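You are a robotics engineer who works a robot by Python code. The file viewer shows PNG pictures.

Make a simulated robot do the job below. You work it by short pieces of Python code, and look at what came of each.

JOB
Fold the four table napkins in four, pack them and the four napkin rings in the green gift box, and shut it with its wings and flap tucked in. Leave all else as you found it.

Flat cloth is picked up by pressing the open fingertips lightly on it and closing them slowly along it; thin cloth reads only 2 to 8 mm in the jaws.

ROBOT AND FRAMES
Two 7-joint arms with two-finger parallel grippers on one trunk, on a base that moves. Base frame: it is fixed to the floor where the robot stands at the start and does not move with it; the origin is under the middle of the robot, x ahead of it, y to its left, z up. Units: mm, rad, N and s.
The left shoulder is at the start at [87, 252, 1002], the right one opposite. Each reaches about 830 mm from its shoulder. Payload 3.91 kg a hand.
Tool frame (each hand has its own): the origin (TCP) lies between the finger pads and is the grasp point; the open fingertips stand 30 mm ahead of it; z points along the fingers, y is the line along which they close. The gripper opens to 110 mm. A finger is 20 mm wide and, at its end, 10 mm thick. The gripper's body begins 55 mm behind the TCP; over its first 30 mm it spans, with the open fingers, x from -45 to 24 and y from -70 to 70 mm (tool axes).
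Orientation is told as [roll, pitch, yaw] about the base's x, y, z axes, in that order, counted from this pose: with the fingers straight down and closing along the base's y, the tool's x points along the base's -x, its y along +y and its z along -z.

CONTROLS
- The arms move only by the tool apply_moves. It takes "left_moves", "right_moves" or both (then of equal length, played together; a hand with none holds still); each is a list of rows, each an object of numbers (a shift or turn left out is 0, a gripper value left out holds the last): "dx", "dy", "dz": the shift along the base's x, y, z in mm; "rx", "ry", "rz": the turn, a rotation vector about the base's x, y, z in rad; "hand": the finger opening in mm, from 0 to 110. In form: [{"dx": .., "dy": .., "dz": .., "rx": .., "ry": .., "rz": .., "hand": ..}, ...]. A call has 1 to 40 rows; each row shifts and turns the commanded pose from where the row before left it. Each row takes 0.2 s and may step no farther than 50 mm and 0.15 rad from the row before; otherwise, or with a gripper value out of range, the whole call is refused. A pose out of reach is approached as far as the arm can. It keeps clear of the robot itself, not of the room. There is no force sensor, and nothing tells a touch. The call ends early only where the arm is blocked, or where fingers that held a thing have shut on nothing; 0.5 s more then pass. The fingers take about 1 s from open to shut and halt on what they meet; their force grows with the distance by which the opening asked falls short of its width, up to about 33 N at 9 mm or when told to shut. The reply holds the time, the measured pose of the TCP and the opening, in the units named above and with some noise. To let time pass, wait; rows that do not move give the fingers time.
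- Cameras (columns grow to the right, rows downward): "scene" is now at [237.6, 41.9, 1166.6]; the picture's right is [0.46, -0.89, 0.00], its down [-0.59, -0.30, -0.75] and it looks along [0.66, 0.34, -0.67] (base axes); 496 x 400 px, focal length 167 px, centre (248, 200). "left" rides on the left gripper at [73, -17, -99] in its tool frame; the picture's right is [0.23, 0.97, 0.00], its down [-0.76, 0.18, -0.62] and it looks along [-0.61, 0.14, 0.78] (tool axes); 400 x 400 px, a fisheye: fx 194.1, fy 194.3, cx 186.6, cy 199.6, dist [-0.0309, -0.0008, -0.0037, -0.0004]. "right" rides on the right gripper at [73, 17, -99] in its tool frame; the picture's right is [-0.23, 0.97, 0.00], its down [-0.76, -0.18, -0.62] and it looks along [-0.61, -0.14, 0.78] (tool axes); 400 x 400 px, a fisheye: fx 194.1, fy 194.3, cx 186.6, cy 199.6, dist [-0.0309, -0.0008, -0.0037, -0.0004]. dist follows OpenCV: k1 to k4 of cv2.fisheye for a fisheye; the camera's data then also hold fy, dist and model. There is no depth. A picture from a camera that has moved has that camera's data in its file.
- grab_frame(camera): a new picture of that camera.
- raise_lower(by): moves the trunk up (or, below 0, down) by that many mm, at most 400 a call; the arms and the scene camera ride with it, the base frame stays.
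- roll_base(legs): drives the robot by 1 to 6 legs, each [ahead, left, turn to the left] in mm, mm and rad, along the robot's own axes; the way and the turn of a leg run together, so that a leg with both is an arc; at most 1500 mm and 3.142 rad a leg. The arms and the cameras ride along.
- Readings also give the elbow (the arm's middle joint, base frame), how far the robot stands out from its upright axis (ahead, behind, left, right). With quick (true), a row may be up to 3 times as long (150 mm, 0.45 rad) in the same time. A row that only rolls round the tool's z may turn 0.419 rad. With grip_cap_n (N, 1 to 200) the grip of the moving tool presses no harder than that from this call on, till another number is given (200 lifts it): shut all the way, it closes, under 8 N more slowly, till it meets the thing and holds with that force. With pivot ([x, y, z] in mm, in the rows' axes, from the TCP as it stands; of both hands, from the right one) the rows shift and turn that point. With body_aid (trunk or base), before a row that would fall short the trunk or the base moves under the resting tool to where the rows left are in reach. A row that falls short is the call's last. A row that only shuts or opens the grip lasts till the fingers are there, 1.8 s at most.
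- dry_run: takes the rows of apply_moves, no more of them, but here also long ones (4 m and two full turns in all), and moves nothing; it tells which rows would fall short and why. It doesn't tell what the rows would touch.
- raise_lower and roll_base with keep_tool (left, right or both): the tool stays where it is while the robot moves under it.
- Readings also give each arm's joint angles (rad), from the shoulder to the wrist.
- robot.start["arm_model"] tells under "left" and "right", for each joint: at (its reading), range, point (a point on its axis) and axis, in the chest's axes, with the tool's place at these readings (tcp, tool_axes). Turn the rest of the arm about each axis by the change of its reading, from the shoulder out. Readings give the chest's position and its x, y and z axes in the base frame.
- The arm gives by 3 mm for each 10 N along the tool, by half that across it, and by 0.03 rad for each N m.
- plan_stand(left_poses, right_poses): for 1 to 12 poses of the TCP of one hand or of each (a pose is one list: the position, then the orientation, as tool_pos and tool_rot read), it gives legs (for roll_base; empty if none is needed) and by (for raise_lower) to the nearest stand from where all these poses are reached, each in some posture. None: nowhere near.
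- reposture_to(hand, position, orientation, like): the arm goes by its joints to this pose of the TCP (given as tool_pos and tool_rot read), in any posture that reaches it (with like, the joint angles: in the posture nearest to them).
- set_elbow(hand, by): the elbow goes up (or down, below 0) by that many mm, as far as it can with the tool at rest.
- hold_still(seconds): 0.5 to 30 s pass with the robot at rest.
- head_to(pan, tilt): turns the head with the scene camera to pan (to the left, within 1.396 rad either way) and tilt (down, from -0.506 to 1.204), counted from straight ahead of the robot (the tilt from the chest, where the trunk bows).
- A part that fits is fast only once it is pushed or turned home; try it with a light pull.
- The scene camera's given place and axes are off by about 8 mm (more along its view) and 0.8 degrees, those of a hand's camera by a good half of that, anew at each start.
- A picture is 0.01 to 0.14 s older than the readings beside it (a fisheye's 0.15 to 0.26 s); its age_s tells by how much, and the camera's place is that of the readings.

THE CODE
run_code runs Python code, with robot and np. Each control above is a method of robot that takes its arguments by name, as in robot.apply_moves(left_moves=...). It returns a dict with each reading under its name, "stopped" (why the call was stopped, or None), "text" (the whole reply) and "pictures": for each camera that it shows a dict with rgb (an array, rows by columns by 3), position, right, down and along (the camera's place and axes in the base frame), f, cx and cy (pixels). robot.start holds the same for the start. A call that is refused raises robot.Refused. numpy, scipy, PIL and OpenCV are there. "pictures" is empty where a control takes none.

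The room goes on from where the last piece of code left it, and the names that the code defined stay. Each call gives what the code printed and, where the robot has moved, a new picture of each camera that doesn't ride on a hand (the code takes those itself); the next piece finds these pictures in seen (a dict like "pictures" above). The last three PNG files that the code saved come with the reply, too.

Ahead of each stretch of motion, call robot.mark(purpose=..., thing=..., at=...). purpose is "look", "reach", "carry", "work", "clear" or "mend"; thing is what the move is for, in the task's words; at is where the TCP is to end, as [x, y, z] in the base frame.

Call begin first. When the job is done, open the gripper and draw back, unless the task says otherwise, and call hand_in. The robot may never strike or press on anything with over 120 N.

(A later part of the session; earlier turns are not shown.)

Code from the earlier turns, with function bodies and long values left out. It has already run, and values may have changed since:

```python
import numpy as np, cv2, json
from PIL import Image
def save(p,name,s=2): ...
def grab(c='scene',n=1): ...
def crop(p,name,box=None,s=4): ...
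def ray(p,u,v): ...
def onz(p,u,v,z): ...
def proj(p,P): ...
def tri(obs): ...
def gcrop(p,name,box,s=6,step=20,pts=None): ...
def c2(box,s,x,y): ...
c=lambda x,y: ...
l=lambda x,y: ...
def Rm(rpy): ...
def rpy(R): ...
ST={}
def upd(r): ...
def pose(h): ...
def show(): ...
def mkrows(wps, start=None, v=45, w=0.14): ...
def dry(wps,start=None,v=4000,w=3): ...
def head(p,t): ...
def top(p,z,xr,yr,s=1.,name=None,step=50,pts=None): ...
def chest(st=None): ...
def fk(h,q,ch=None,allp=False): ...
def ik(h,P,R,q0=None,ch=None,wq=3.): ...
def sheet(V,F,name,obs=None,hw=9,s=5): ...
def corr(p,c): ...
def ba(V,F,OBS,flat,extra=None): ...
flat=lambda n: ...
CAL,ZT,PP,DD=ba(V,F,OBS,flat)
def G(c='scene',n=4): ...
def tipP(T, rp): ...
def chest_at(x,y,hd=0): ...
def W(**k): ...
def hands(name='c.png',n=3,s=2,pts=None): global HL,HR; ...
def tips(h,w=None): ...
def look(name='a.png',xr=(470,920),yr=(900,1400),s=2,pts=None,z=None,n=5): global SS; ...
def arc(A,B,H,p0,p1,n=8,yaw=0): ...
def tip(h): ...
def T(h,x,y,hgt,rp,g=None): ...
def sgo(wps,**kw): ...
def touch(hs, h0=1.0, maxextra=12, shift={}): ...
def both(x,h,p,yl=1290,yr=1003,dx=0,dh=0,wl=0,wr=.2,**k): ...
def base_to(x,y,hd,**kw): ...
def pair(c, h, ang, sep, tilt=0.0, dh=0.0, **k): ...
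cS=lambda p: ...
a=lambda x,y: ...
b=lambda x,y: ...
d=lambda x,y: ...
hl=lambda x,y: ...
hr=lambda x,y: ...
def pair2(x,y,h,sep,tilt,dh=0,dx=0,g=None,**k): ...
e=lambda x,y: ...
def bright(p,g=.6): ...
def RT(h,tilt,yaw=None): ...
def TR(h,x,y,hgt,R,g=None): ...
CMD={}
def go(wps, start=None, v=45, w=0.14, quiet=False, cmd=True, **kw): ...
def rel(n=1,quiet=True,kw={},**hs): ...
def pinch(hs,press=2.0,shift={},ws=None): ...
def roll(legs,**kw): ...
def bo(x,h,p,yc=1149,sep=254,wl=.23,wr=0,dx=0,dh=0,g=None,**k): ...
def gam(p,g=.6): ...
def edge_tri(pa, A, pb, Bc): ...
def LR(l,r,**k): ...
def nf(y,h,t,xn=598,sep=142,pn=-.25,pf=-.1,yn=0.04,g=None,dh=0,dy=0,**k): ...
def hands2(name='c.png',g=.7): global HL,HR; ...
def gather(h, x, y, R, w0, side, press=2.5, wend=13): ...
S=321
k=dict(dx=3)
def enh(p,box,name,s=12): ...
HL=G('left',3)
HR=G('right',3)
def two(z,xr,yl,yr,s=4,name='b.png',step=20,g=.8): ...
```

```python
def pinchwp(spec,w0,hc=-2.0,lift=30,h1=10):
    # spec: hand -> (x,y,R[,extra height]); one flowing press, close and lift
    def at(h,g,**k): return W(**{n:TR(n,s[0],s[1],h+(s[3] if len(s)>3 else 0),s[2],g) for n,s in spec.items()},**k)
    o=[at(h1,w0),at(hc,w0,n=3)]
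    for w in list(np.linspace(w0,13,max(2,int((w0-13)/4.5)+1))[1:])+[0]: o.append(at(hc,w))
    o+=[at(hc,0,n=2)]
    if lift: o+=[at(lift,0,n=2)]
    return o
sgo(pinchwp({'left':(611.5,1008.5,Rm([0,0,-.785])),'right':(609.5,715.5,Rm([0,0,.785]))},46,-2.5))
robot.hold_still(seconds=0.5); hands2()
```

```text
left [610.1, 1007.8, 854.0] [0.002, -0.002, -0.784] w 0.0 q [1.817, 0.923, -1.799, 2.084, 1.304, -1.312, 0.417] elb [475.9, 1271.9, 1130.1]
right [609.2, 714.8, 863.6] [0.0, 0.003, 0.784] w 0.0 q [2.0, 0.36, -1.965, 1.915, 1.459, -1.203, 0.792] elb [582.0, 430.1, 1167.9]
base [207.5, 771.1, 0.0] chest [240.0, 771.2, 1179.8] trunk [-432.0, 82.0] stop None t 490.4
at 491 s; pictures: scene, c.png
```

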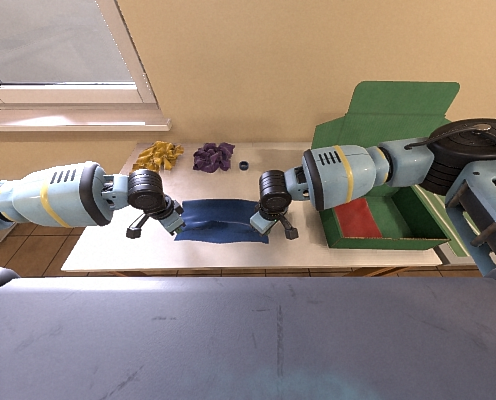

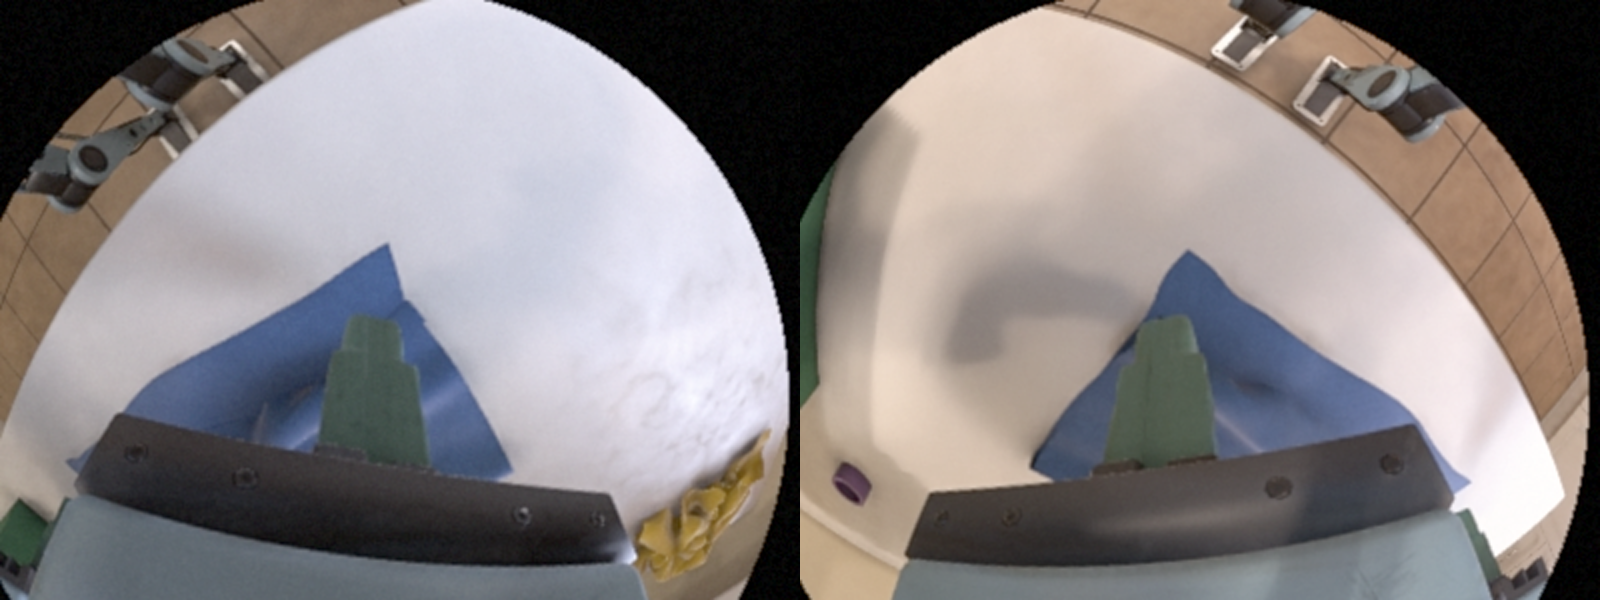

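```python
look('a.png',(480,920),(620,1100)); two(ZT+1,(560,700),(950,1070),(660,780),5)
```

```text
at 491 s; pictures: a.png, b.png
```

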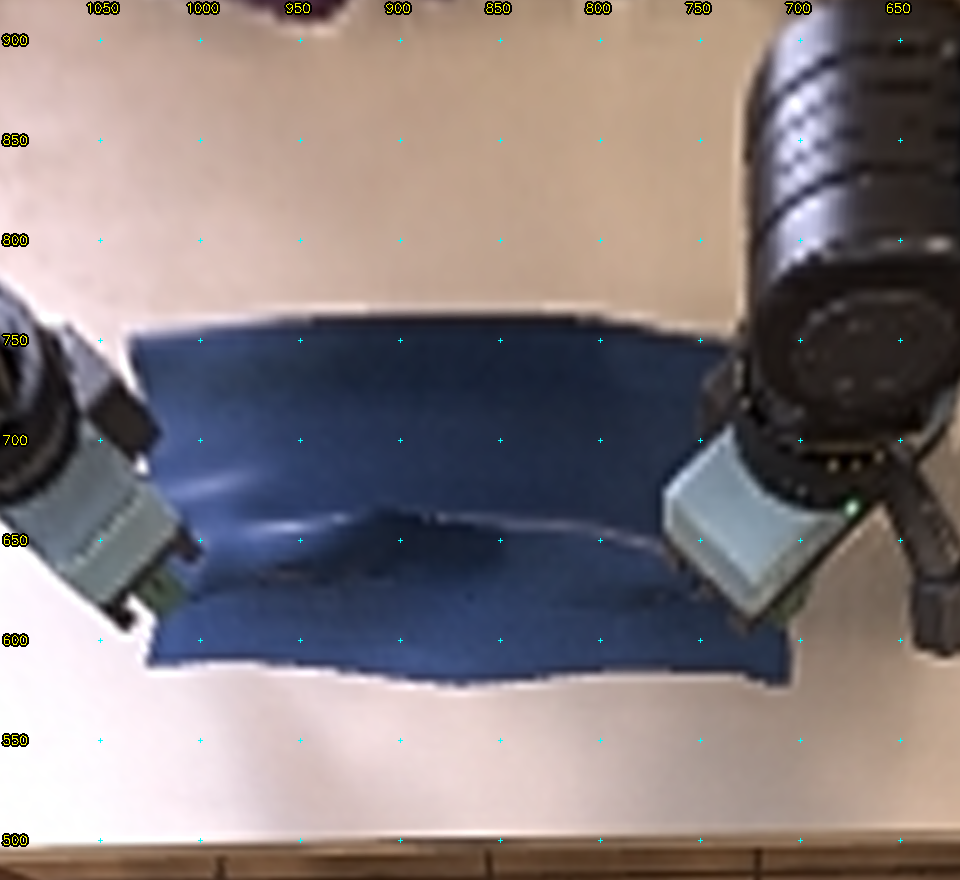

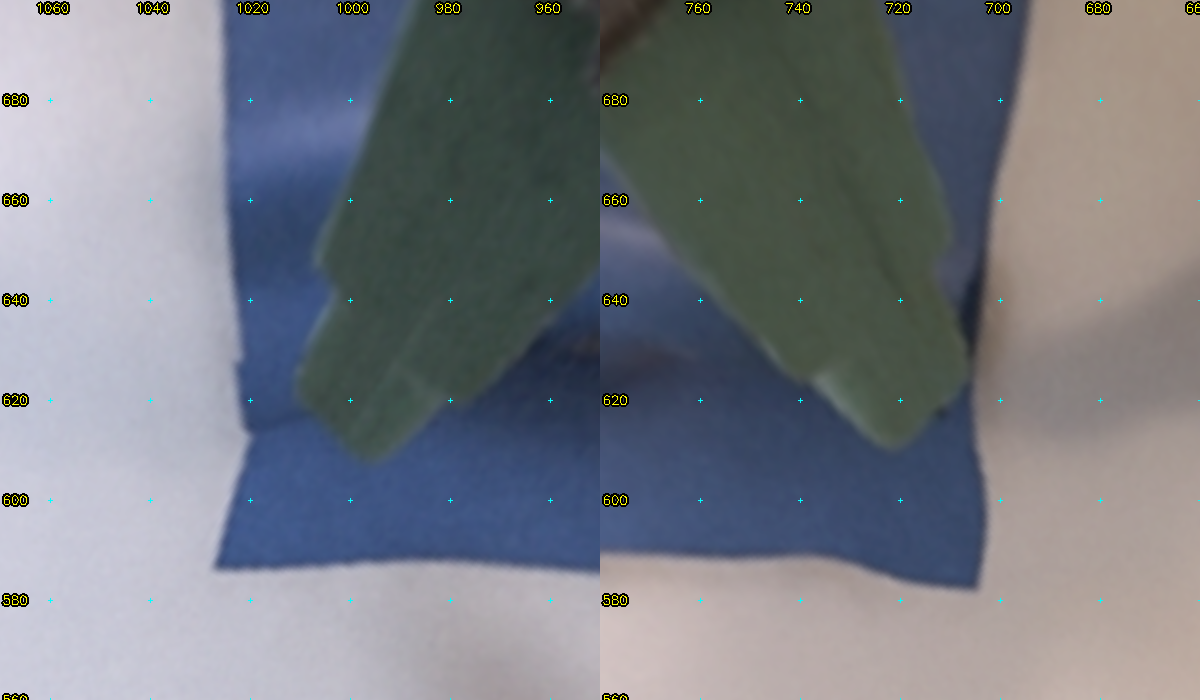

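```python
R0=Rm([0,0,0])
def pinch_in(spec,w0,hc=-2.0,lift=30,h1=10):
    # spec: hand -> (x,y,R,d): (x,y) is the inner face of the finger that stands still, d the unit direction to the moving one
    def at(h,g,w=None,**k):
        w=max(g,2) if w is None else w
        return W(**{n:TR(n,s[0]+s[3][0]*w/2,s[1]+s[3][1]*w/2,h+(s[4] if len(s)>4 else 0),s[2],g) for n,s in spec.items()},**k)
    o=[at(h1,w0),at(hc,w0,n=3)]
    for w in list(np.linspace(w0,13,max(2,int((w0-13)/4.5)+1))[1:])+[0]: o.append(at(hc,w))
    o+=[at(hc,0,n=2)]
    if lift: o+=[at(lift,0,n=2)]
    return o
wp=[LR((597,996,30,[0,0,0],48),(600,732,30,[0,0,0],48))]+pinch_in({'left':(597,971,R0,(0,1)),'right':(600,757,R0,(0,-1))},48,-2.5)
sgo(wp)
robot.hold_still(seconds=0.5); hands2()
```

```text
left [595.1, 972.1, 853.4] [-0.005, 0.0, -0.001] w 1.9 q [1.745, 0.85, -1.73, 2.122, 1.265, -1.368, 1.307] elb [490.0, 1255.0, 1113.0]
right [600.1, 755.5, 863.8] [0.003, 0.0, -0.005] w 2.3 q [1.946, 0.26, -1.902, 1.862, 1.442, -1.251, 1.637] elb [588.0, 463.1, 1153.1]
base [207.5, 771.1, 0.0] chest [239.9, 771.2, 1180.2] trunk [-432.0, 82.0] stop None t 495.9
at 496 s; pictures: scene, c.png
```

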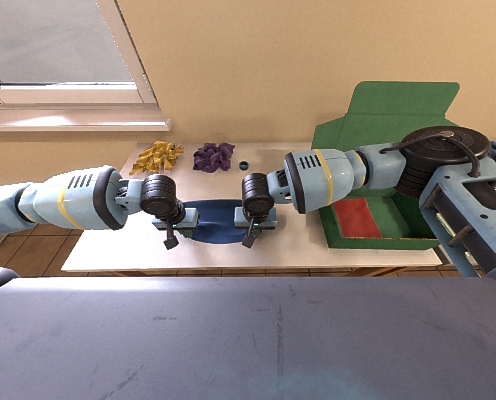

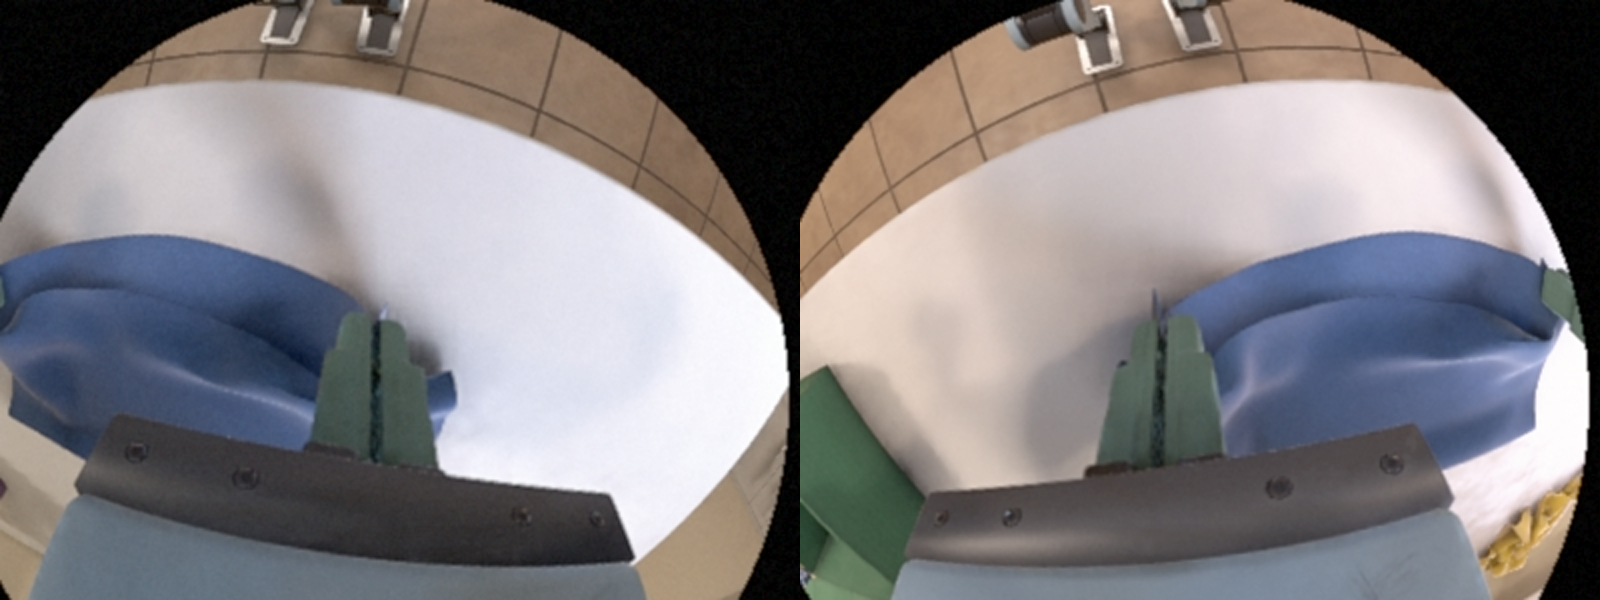

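```python
robot.mark(purpose='work',thing='blue napkin, first fold',at=[470,980,ZT+370])
k=dict(yc=864,wl=0,wr=0)
sgo([bo(600,170,0,sep=224,**k),bo(560,300,0,sep=230,**k),bo(505,345,0.15,sep=232,**k),bo(470,335,0.3,sep=232,**k)])
robot.hold_still(seconds=0.5); hands2(); p=G('scene',4); gcrop(gam(p),'s0.png',(100,120,340,290),4)
```

```text
left [477.3, 980.3, 1157.3] [-0.004, 0.302, -0.002] w 1.9 q [2.3, 0.913, -1.33, 2.269, 2.368, -1.836, 1.511] elb [468.1, 1269.9, 1253.1]
right [478.5, 747.5, 1167.3] [0.0, 0.3, -0.002] w 2.3 q [2.381, 0.325, -1.408, 1.993, 2.34, -1.616, 1.751] elb [555.9, 443.0, 1306.0]
base [207.5, 771.1, 0.0] chest [239.5, 771.2, 1180.9] trunk [-432.0, 82.0] stop None t 499.4
at 502 s; pictures: scene, c.png, s0.png
```

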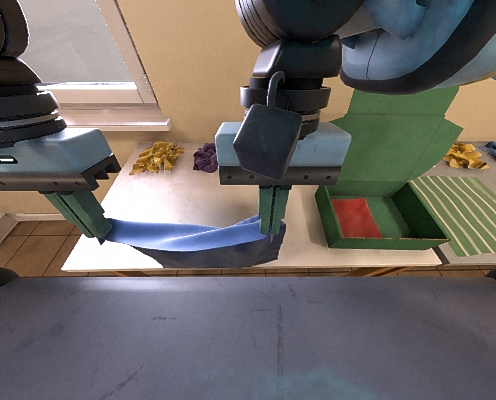

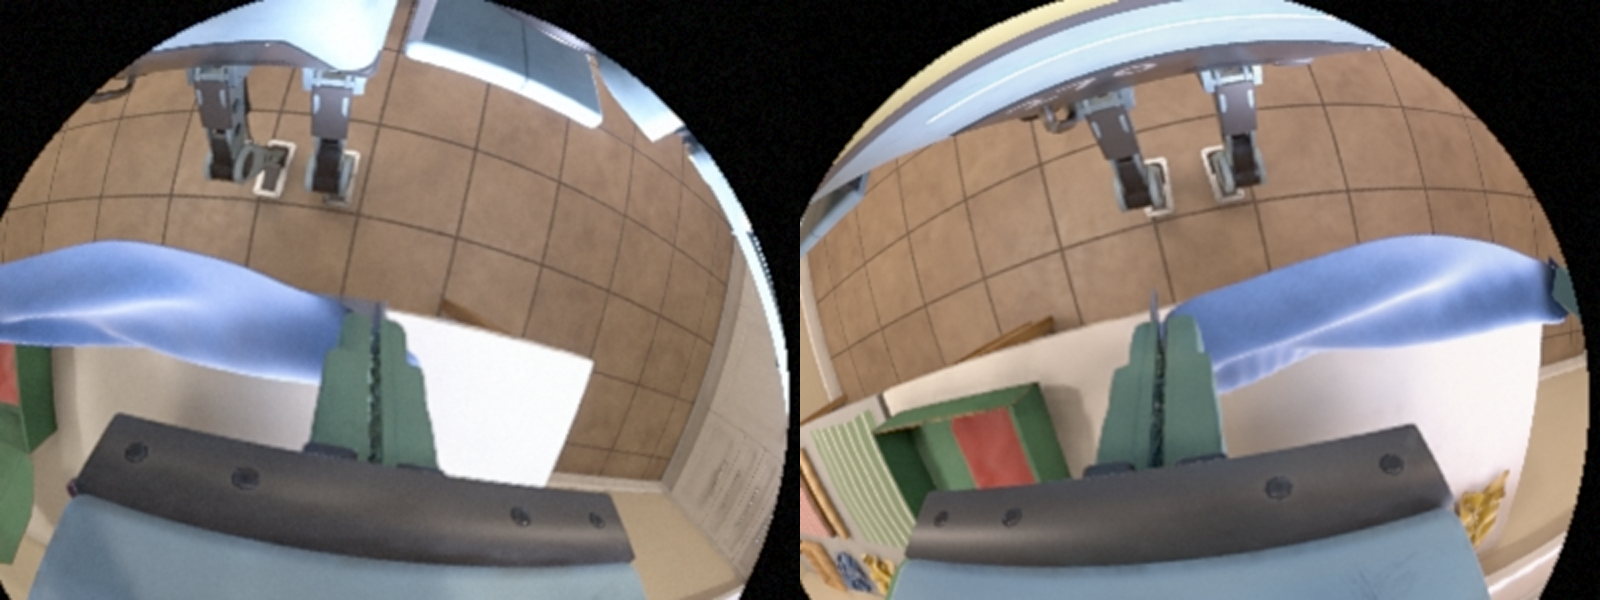

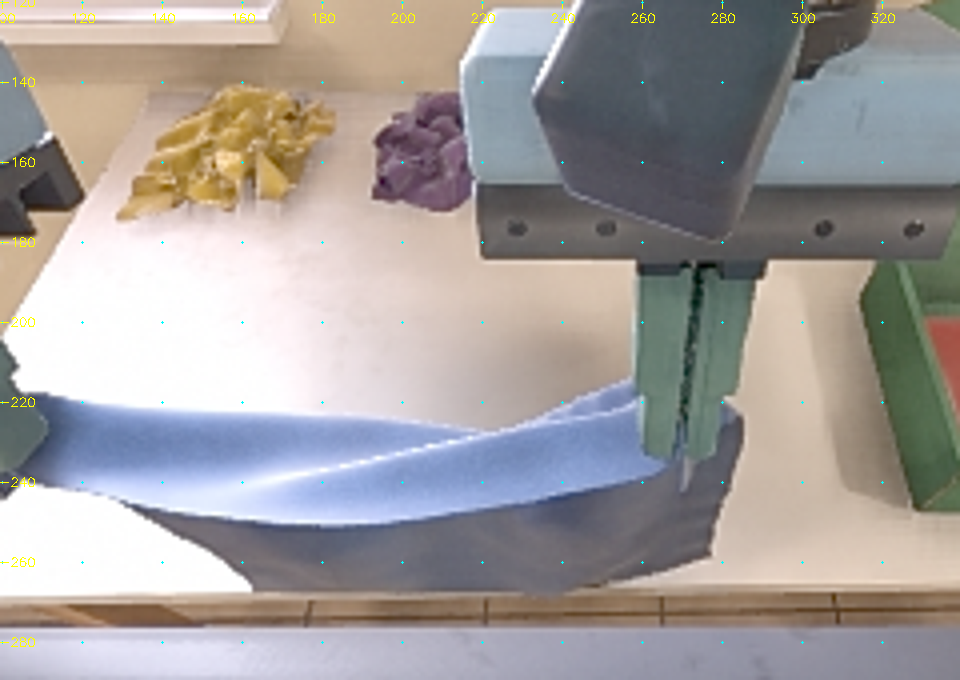

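```python
k=dict(yc=864,wl=0,wr=0,sep=234)
wp=[bo(440,318,0.35,**k),bo(436,250,0.35,**k),bo(520,205,0.2,v=35,**k),bo(640,175,0,v=35,**k),bo(735,163,0,v=30,**k)]
sgo(wp)
robot.hold_still(seconds=0.5); look('a.png',(480,920),(620,1100)); hands2()
```

```text
left [445.5, 980.9, 1071.4] [-0.004, 0.351, -0.005] w 1.9 q [2.166, 0.979, -1.456, 2.47, 2.204, -1.672, 1.532] elb [461.1, 1284.0, 1215.9]
right [448.3, 746.4, 1118.4] [-0.002, 0.351, -0.004] w 2.3 q [2.314, 0.326, -1.464, 2.131, 2.297, -1.489, 1.819] elb [564.9, 442.1, 1284.2]
base [207.5, 771.1, 0.0] chest [239.7, 771.2, 1180.3] trunk [-432.0, 82.0] stop None t 503.3
at 506 s; pictures: scene, a.png, c.png
```

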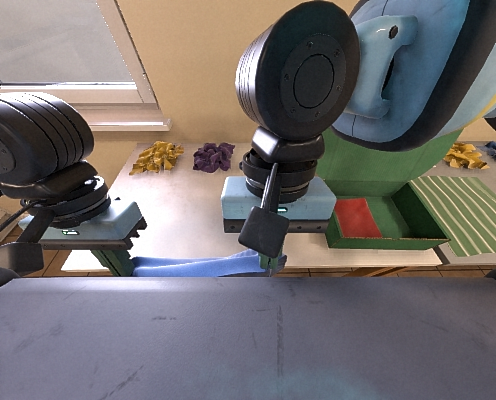

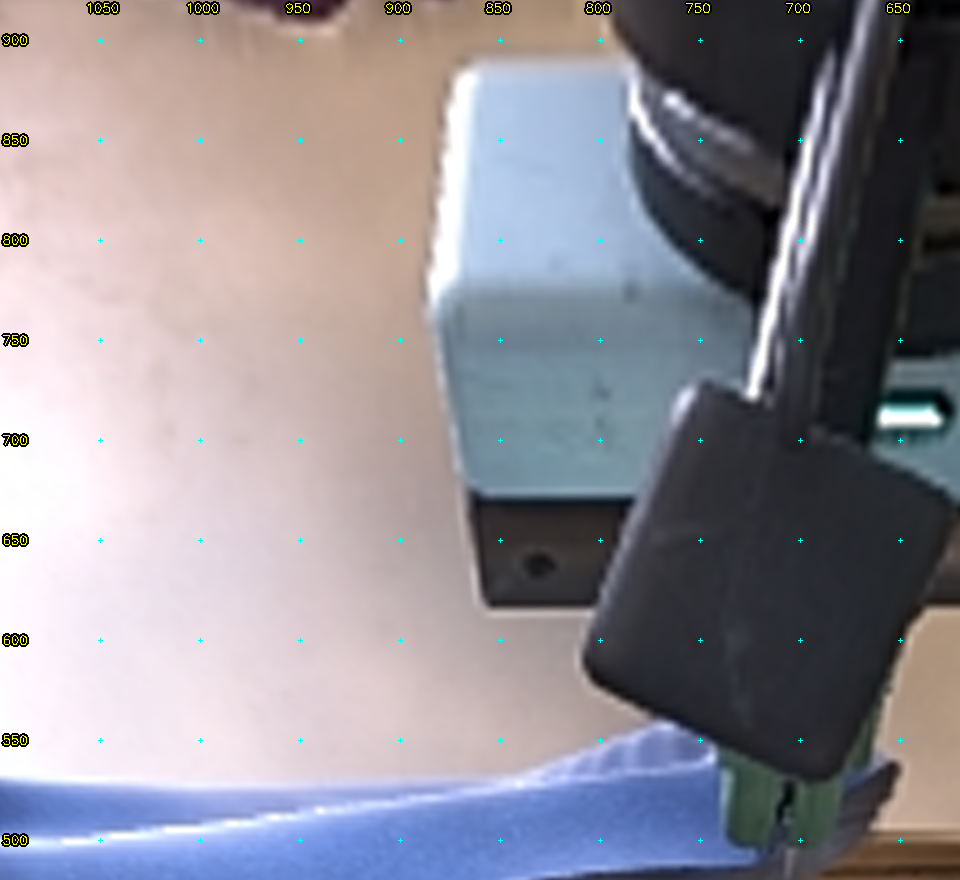

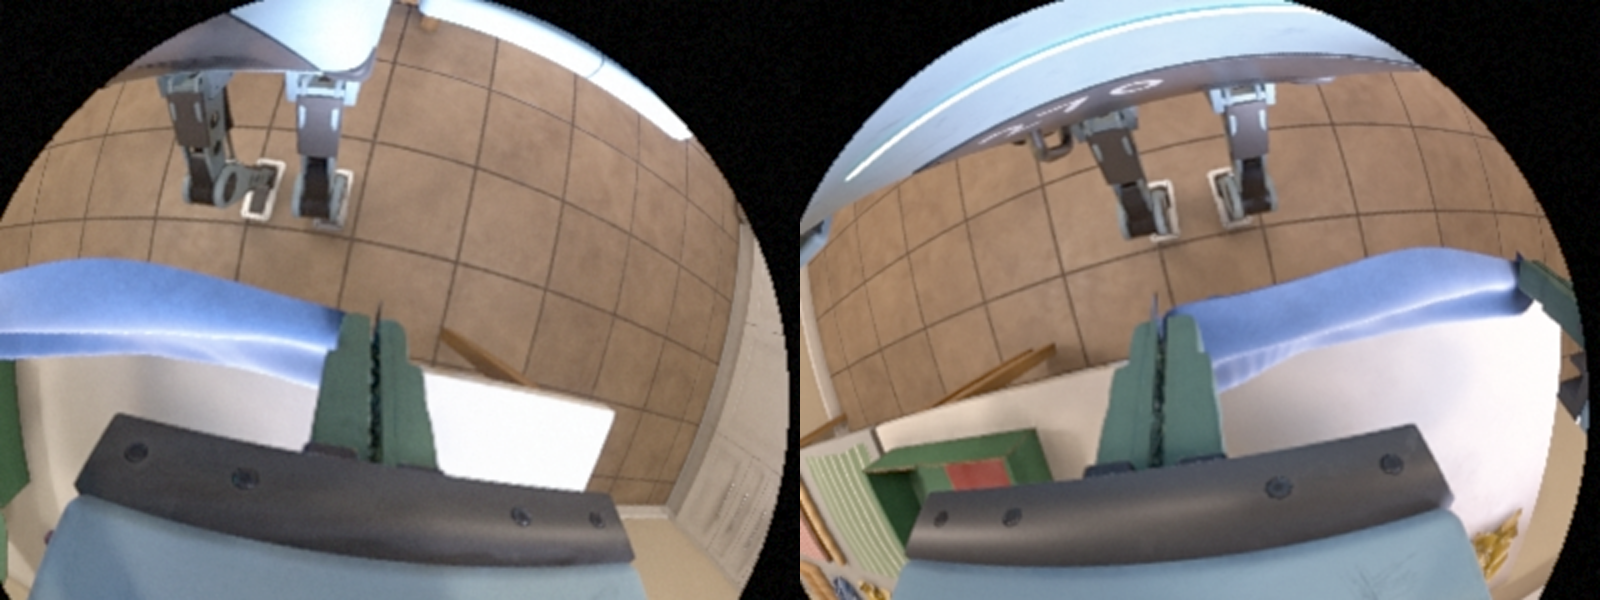

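```python
print(ST.get('text','')[:700])
CMD.clear()
wp=[W(left=TR('left',462,981,245,Rm([0,.33,0])),right=TR('right',462,747,265,Rm([0,.33,0]))),bo(485,222,0.3,v=30,**k),bo(540,200,0.2,v=35,**k),bo(640,175,0,v=35,**k),bo(735,163,0,v=30,**k)]
r=sgo(wp); print(r['text'][:300])
robot.hold_still(seconds=0.5); look('a.png',(480,920),(620,1100)); hands2()
```

```text
time_s: 503.3
left_tool_pos: [445.5, 980.9, 1071.4]
left_tool_rot: [-0.004, 0.351, -0.005]
left_grip_width: 1.9
left_joint angles: [2.166, 0.979, -1.456, 2.47, 2.204, -1.672, 1.532]
left_elbow: [461.1, 1284.0, 1215.9]
right_tool_pos: [448.3, 746.4, 1118.4]
right_tool_rot: [-0.002, 0.351, -0.004]
right_grip_width: 2.3
right_joint angles: [2.314, 0.326, -1.464, 2.131, 2.297, -1.489, 1.819]
right_elbow: [564.9, 442.1, 1284.2]
right hand out of reach, approached as far as the arm can: row 3 (row 3: the arm would meet the robot's body; short by 34.0 mm and 0.0 rad)
left joints allow a turn about the tool's z of: [4.712, -1.571]
right joints allow a turn about the tool's z of: [1.745, 0.0]
trunk t
left [734.4, 980.7, 988.1] [0.007, -0.002, 0.0] w 1.9 q [1.997, 0.689, -1.583, 1.651, 1.583, -1.576, 0.955] elb [532.1, 1213.0, 1176.9]
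right [734.4, 747.1, 996.6] [0.0, 0.002, 0.002] w 2.3 q [2.122, 0.22, -1.738, 1.407, 1.737, -1.464, 1.169] elb [587.9, 477.0, 1215.0]
base [207.6, 771.1, 0.0] chest [240.2, 771.2, 1179.7] trunk [-432.0, 82.0] stop None t 508.5
time_s: 508.5
left_tool_pos: [734.4, 980.7, 988.1]
left_tool_rot: [0.007, -0.002, 0.0]
left_grip_width: 1.9
left_joint angles: [1.997, 0.689, -1.583, 1.651, 1.583, -1.576, 0.955]
left_elbow: [532.1, 1213.0, 1176.9]
right_tool_pos: [734.4, 747.1, 996.6]
right_tool_rot: [0.0, 0.002, 0.002]
right_grip_
at 509 s; pictures: scene, a.png, c.png
```

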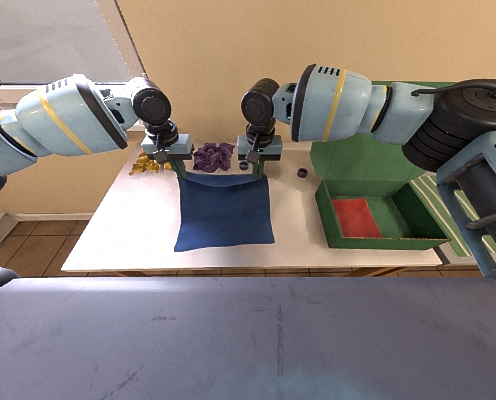

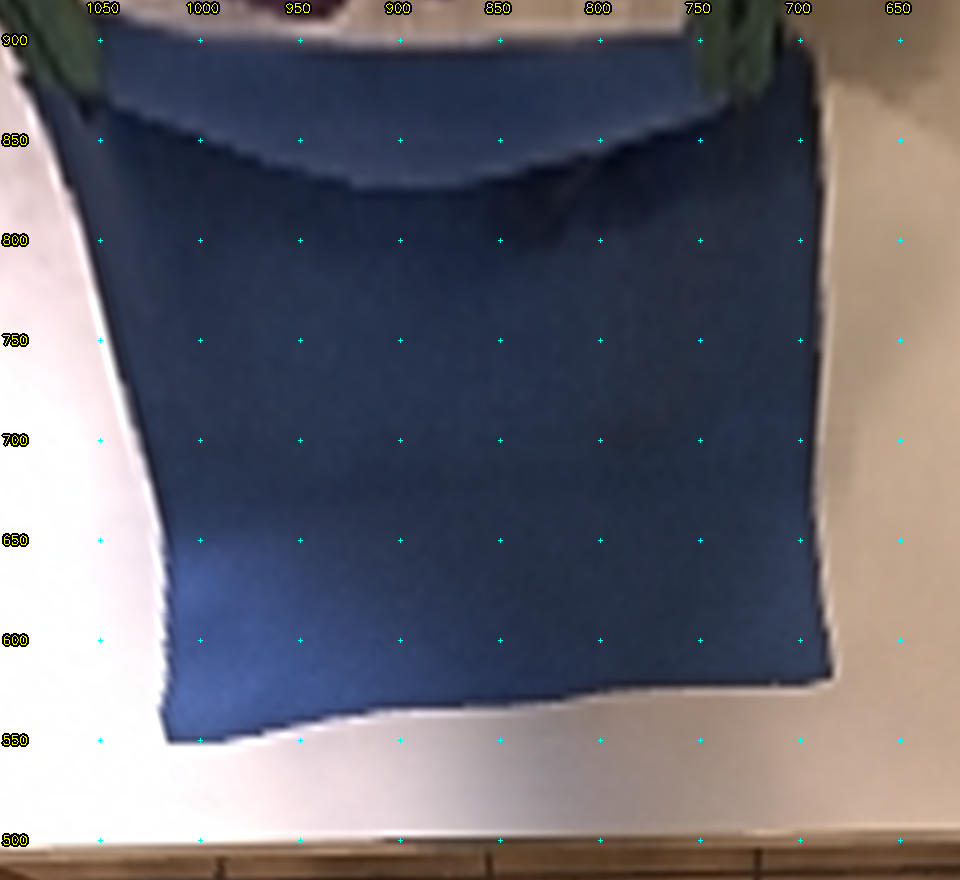

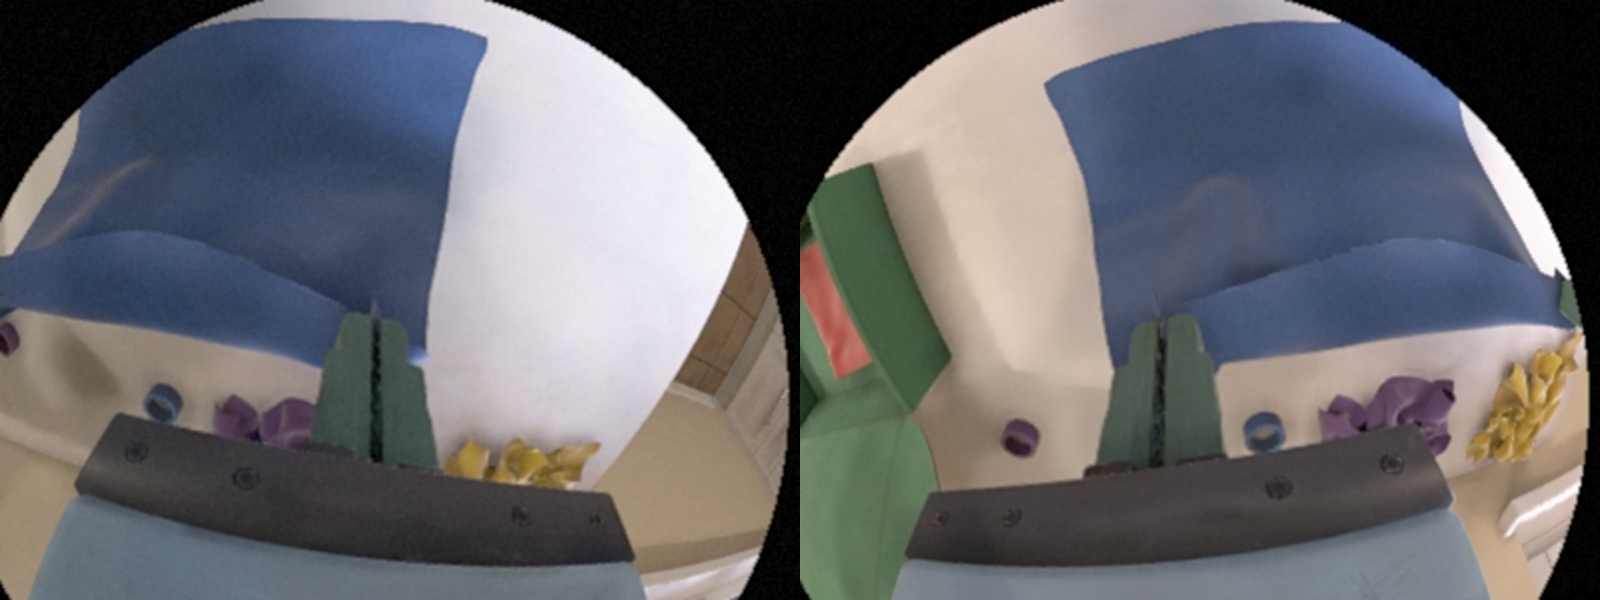

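```python
_go2=go
def go(wps,**kw):
    r=_go2(wps,**kw)
    bad=[l for l in r['text'].split('\n') if 'out of reach' in l or 'short' in l]
    if bad: print('SHORT',bad); CMD.clear()
    return r
sgo([bo(778,163,0,dx=-32,yc=858,sep=238,wl=-.3,wr=.3,v=25)])
robot.hold_still(seconds=0.5); look('a.png',(480,920),(620,1100)); hands2()
```

```text
left [776.9, 977.2, 988.2] [-0.004, 0.0, -0.292] w 1.9 q [1.983, 0.592, -1.566, 1.433, 1.58, -1.58, 0.543] elb [548.9, 1186.0, 1175.0]
right [745.4, 739.2, 996.8] [0.0, 0.0, 0.305] w 2.3 q [2.114, 0.227, -1.735, 1.37, 1.731, -1.468, 0.824] elb [588.2, 475.1, 1213.0]
base [207.5, 771.2, 0.0] chest [239.6, 771.2, 1180.0] trunk [-432.0, 82.0] stop None t 510.3
at 511 s; pictures: scene, a.png, c.png
```

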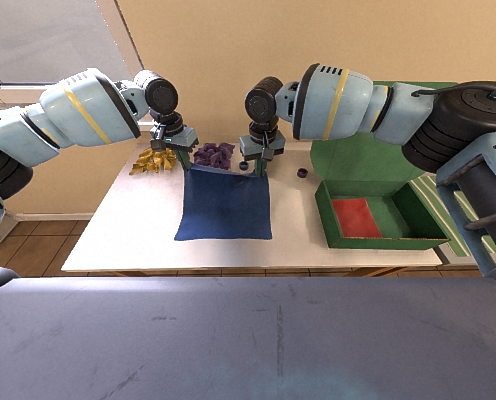

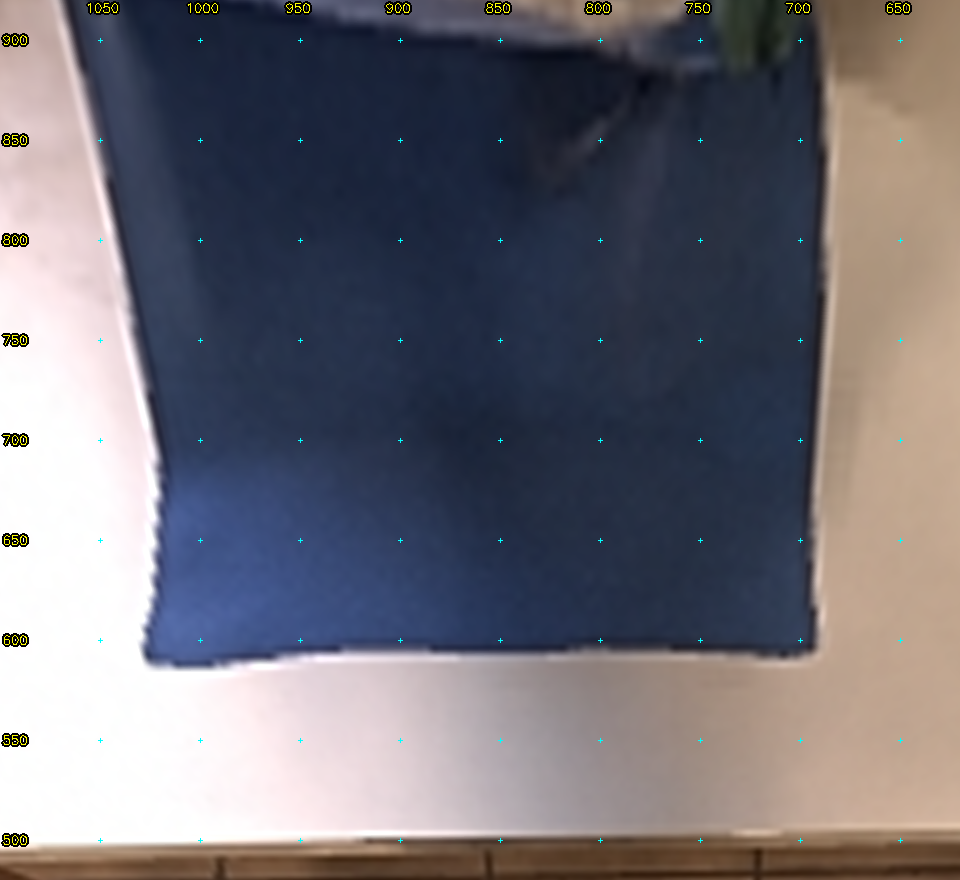

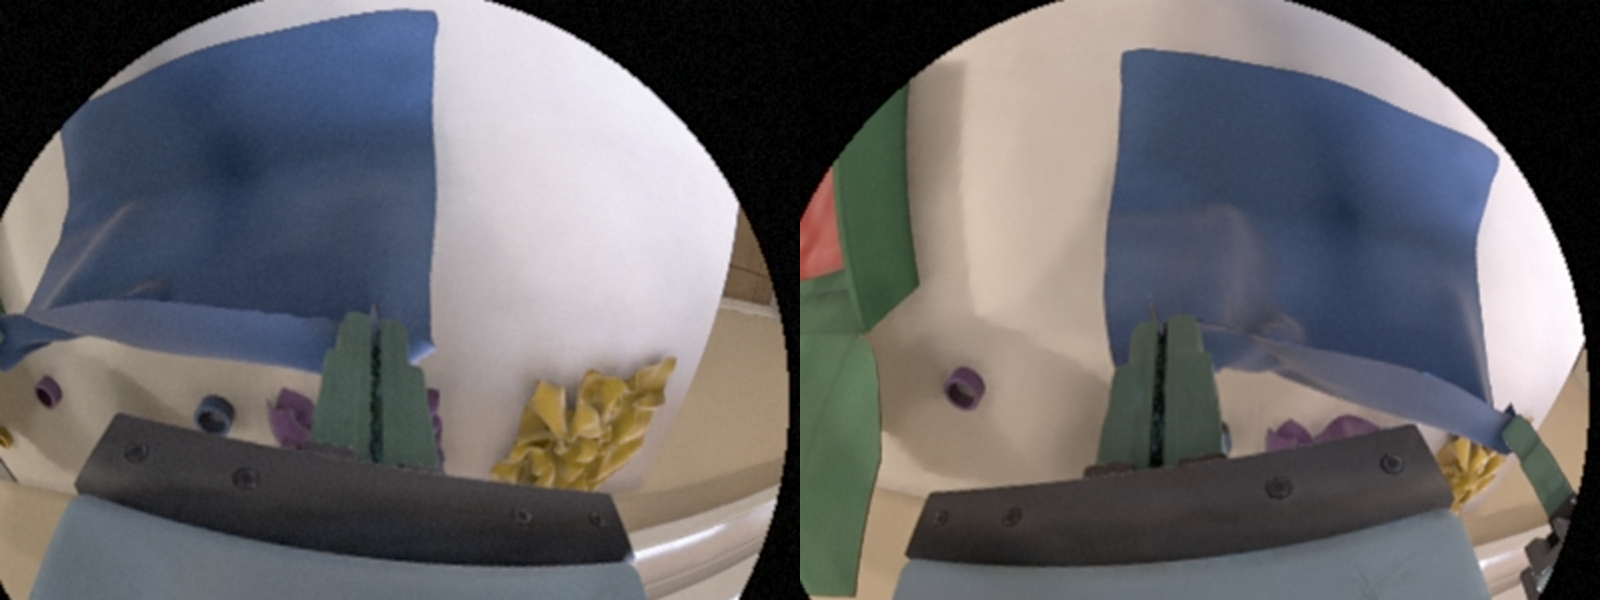

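```python
SS=G('scene',10); gcrop(gam(SS,.6),'s0.png',(165,205,285,255),10,step=10)
HR=G('right',6); gcrop(gam(HR,.7),'c.png',(145,10,305,110),7,step=10)
```

```text
at 511 s; pictures: s0.png, c.png
```

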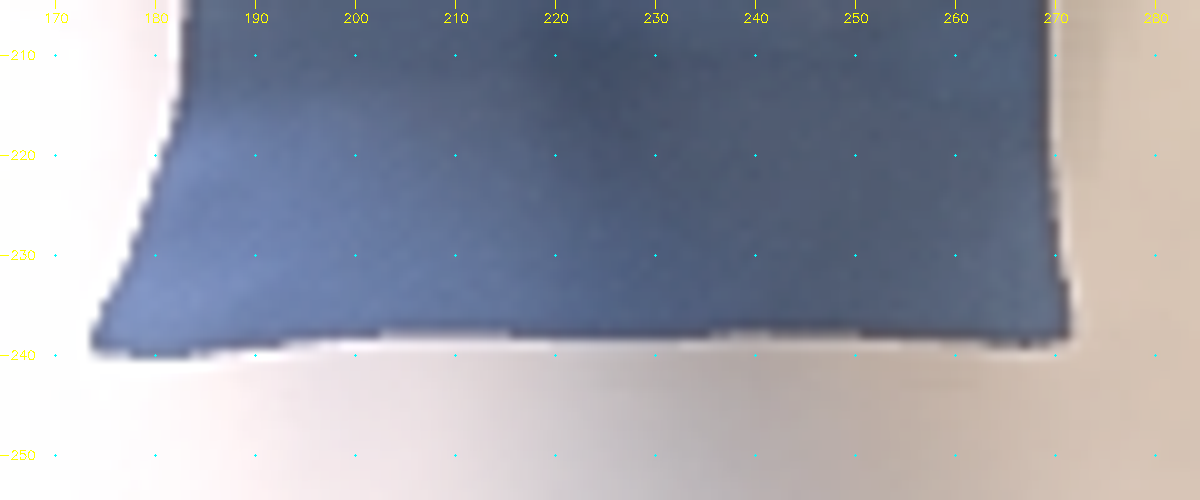

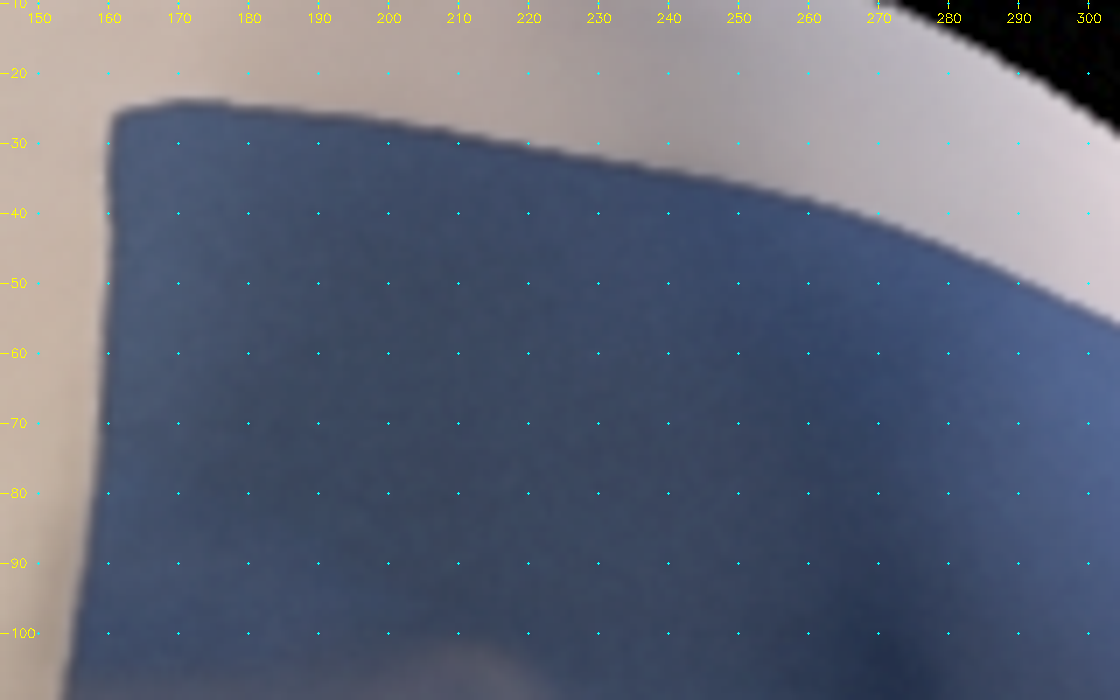

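```python
k=dict(yc=860,sep=238,wl=-.25,wr=.25)
sgo([bo(762,140,0,dx=-20,v=25,**k),bo(722,112,0,dx=-12,v=30,**k),bo(672,70,0,dx=-5,v=30,**k),bo(632,34,0.05,dx=0,v=25,**k),bo(613,16,0.05,dx=2,v=20,**k)])
robot.hold_still(seconds=0.5); look('a.png',(480,920),(620,1100)); HL=G('left',3); HR=G('right',3); two(ZT+3,(560,720),(850,1050),(670,870),3.5)
```

```text
left [614.5, 979.4, 841.0] [-0.011, 0.044, -0.243] w 1.9 q [1.737, 0.827, -1.731, 2.009, 1.318, -1.356, 0.972] elb [494.9, 1249.0, 1109.0]
right [616.0, 741.0, 850.1] [0.01, 0.045, 0.251] w 2.3 q [1.906, 0.293, -1.895, 1.791, 1.475, -1.253, 1.271] elb [584.9, 452.0, 1141.1]
base [207.5, 771.1, 0.0] chest [239.8, 771.1, 1180.2] trunk [-432.0, 82.0] stop None t 513.8
at 514 s; pictures: scene, a.png, b.png
```

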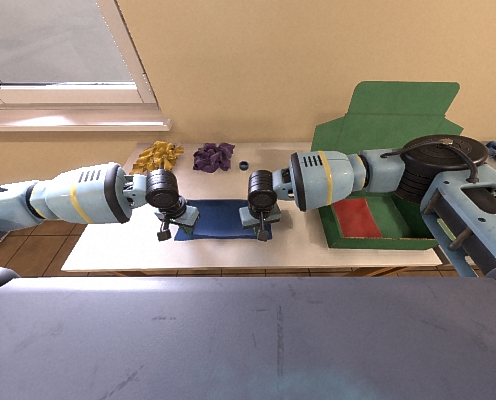

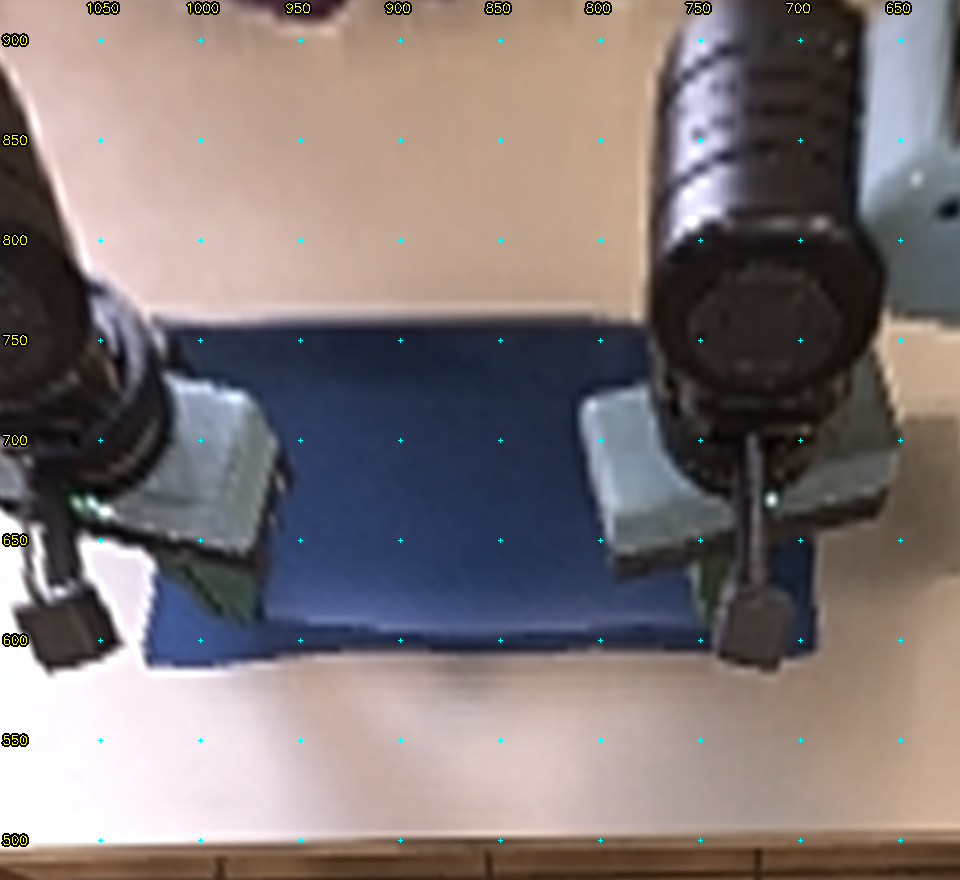

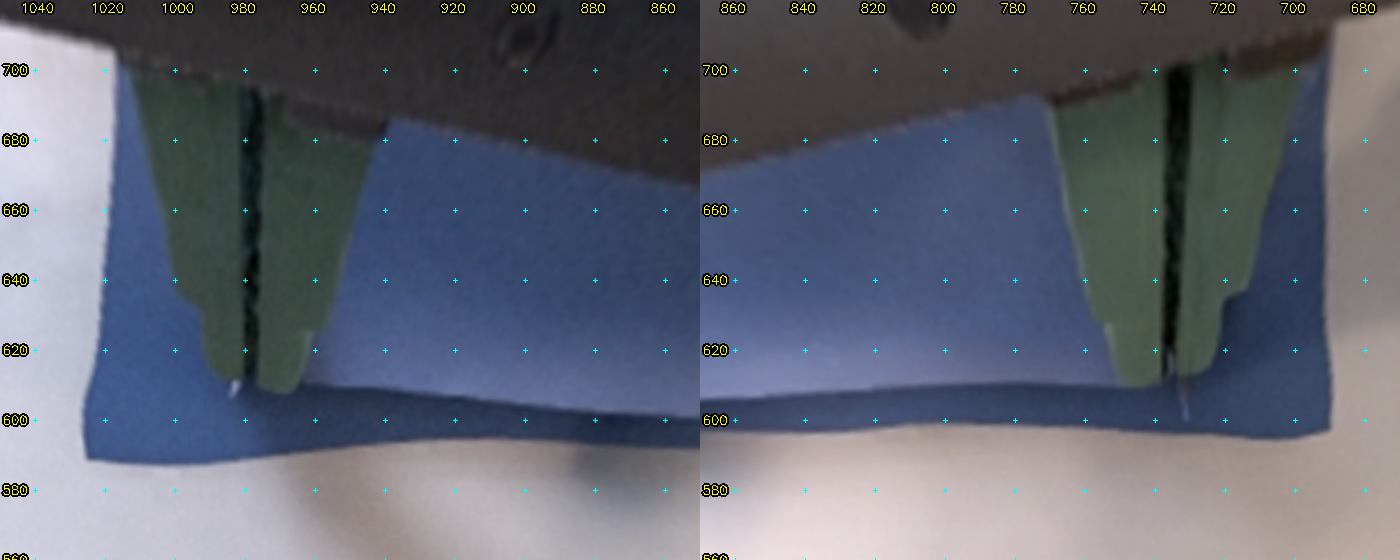

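```python
robot.mark(purpose='clear',thing='blue napkin',at=[610,1000,ZT+130])
k=dict(yc=860,wl=-.15,wr=.15,dx=2)
sgo([bo(619,15,0.05,sep=238,**k),bo(615,15,0.05,sep=286,g=50,n=4,ramp=True,**k),bo(615,17,0.05,sep=288,g=54,**k),bo(612,65,0,sep=290,g=60,v=25,**k),
     LR((595,975,90,[0,-.2,0],66),(700,750,100,[0,-.1,0],66))])
robot.hold_still(seconds=0.5); look('a.png',(480,920),(620,1100)); hands2()
top(gam(HL,.8),ZT+2,(560,780),(680,1040),3,'b.png',step=20);
```

```text
left [588.2, 975.2, 914.8] [0.002, -0.199, 0.002] w 65.4 q [1.82, 0.925, -1.669, 2.339, 1.152, -1.452, 1.447] elb [476.0, 1272.1, 1136.0]
right [697.2, 750.3, 934.0] [-0.002, -0.101, 0.005] w 66.1 q [2.044, 0.264, -1.808, 1.641, 1.522, -1.33, 1.386] elb [588.1, 462.0, 1188.9]
base [207.5, 771.1, 0.0] chest [239.8, 771.5, 1180.9] trunk [-432.0, 82.0] stop None t 516.8
at 517 s; pictures: scene, a.png, c.png, b.png
```

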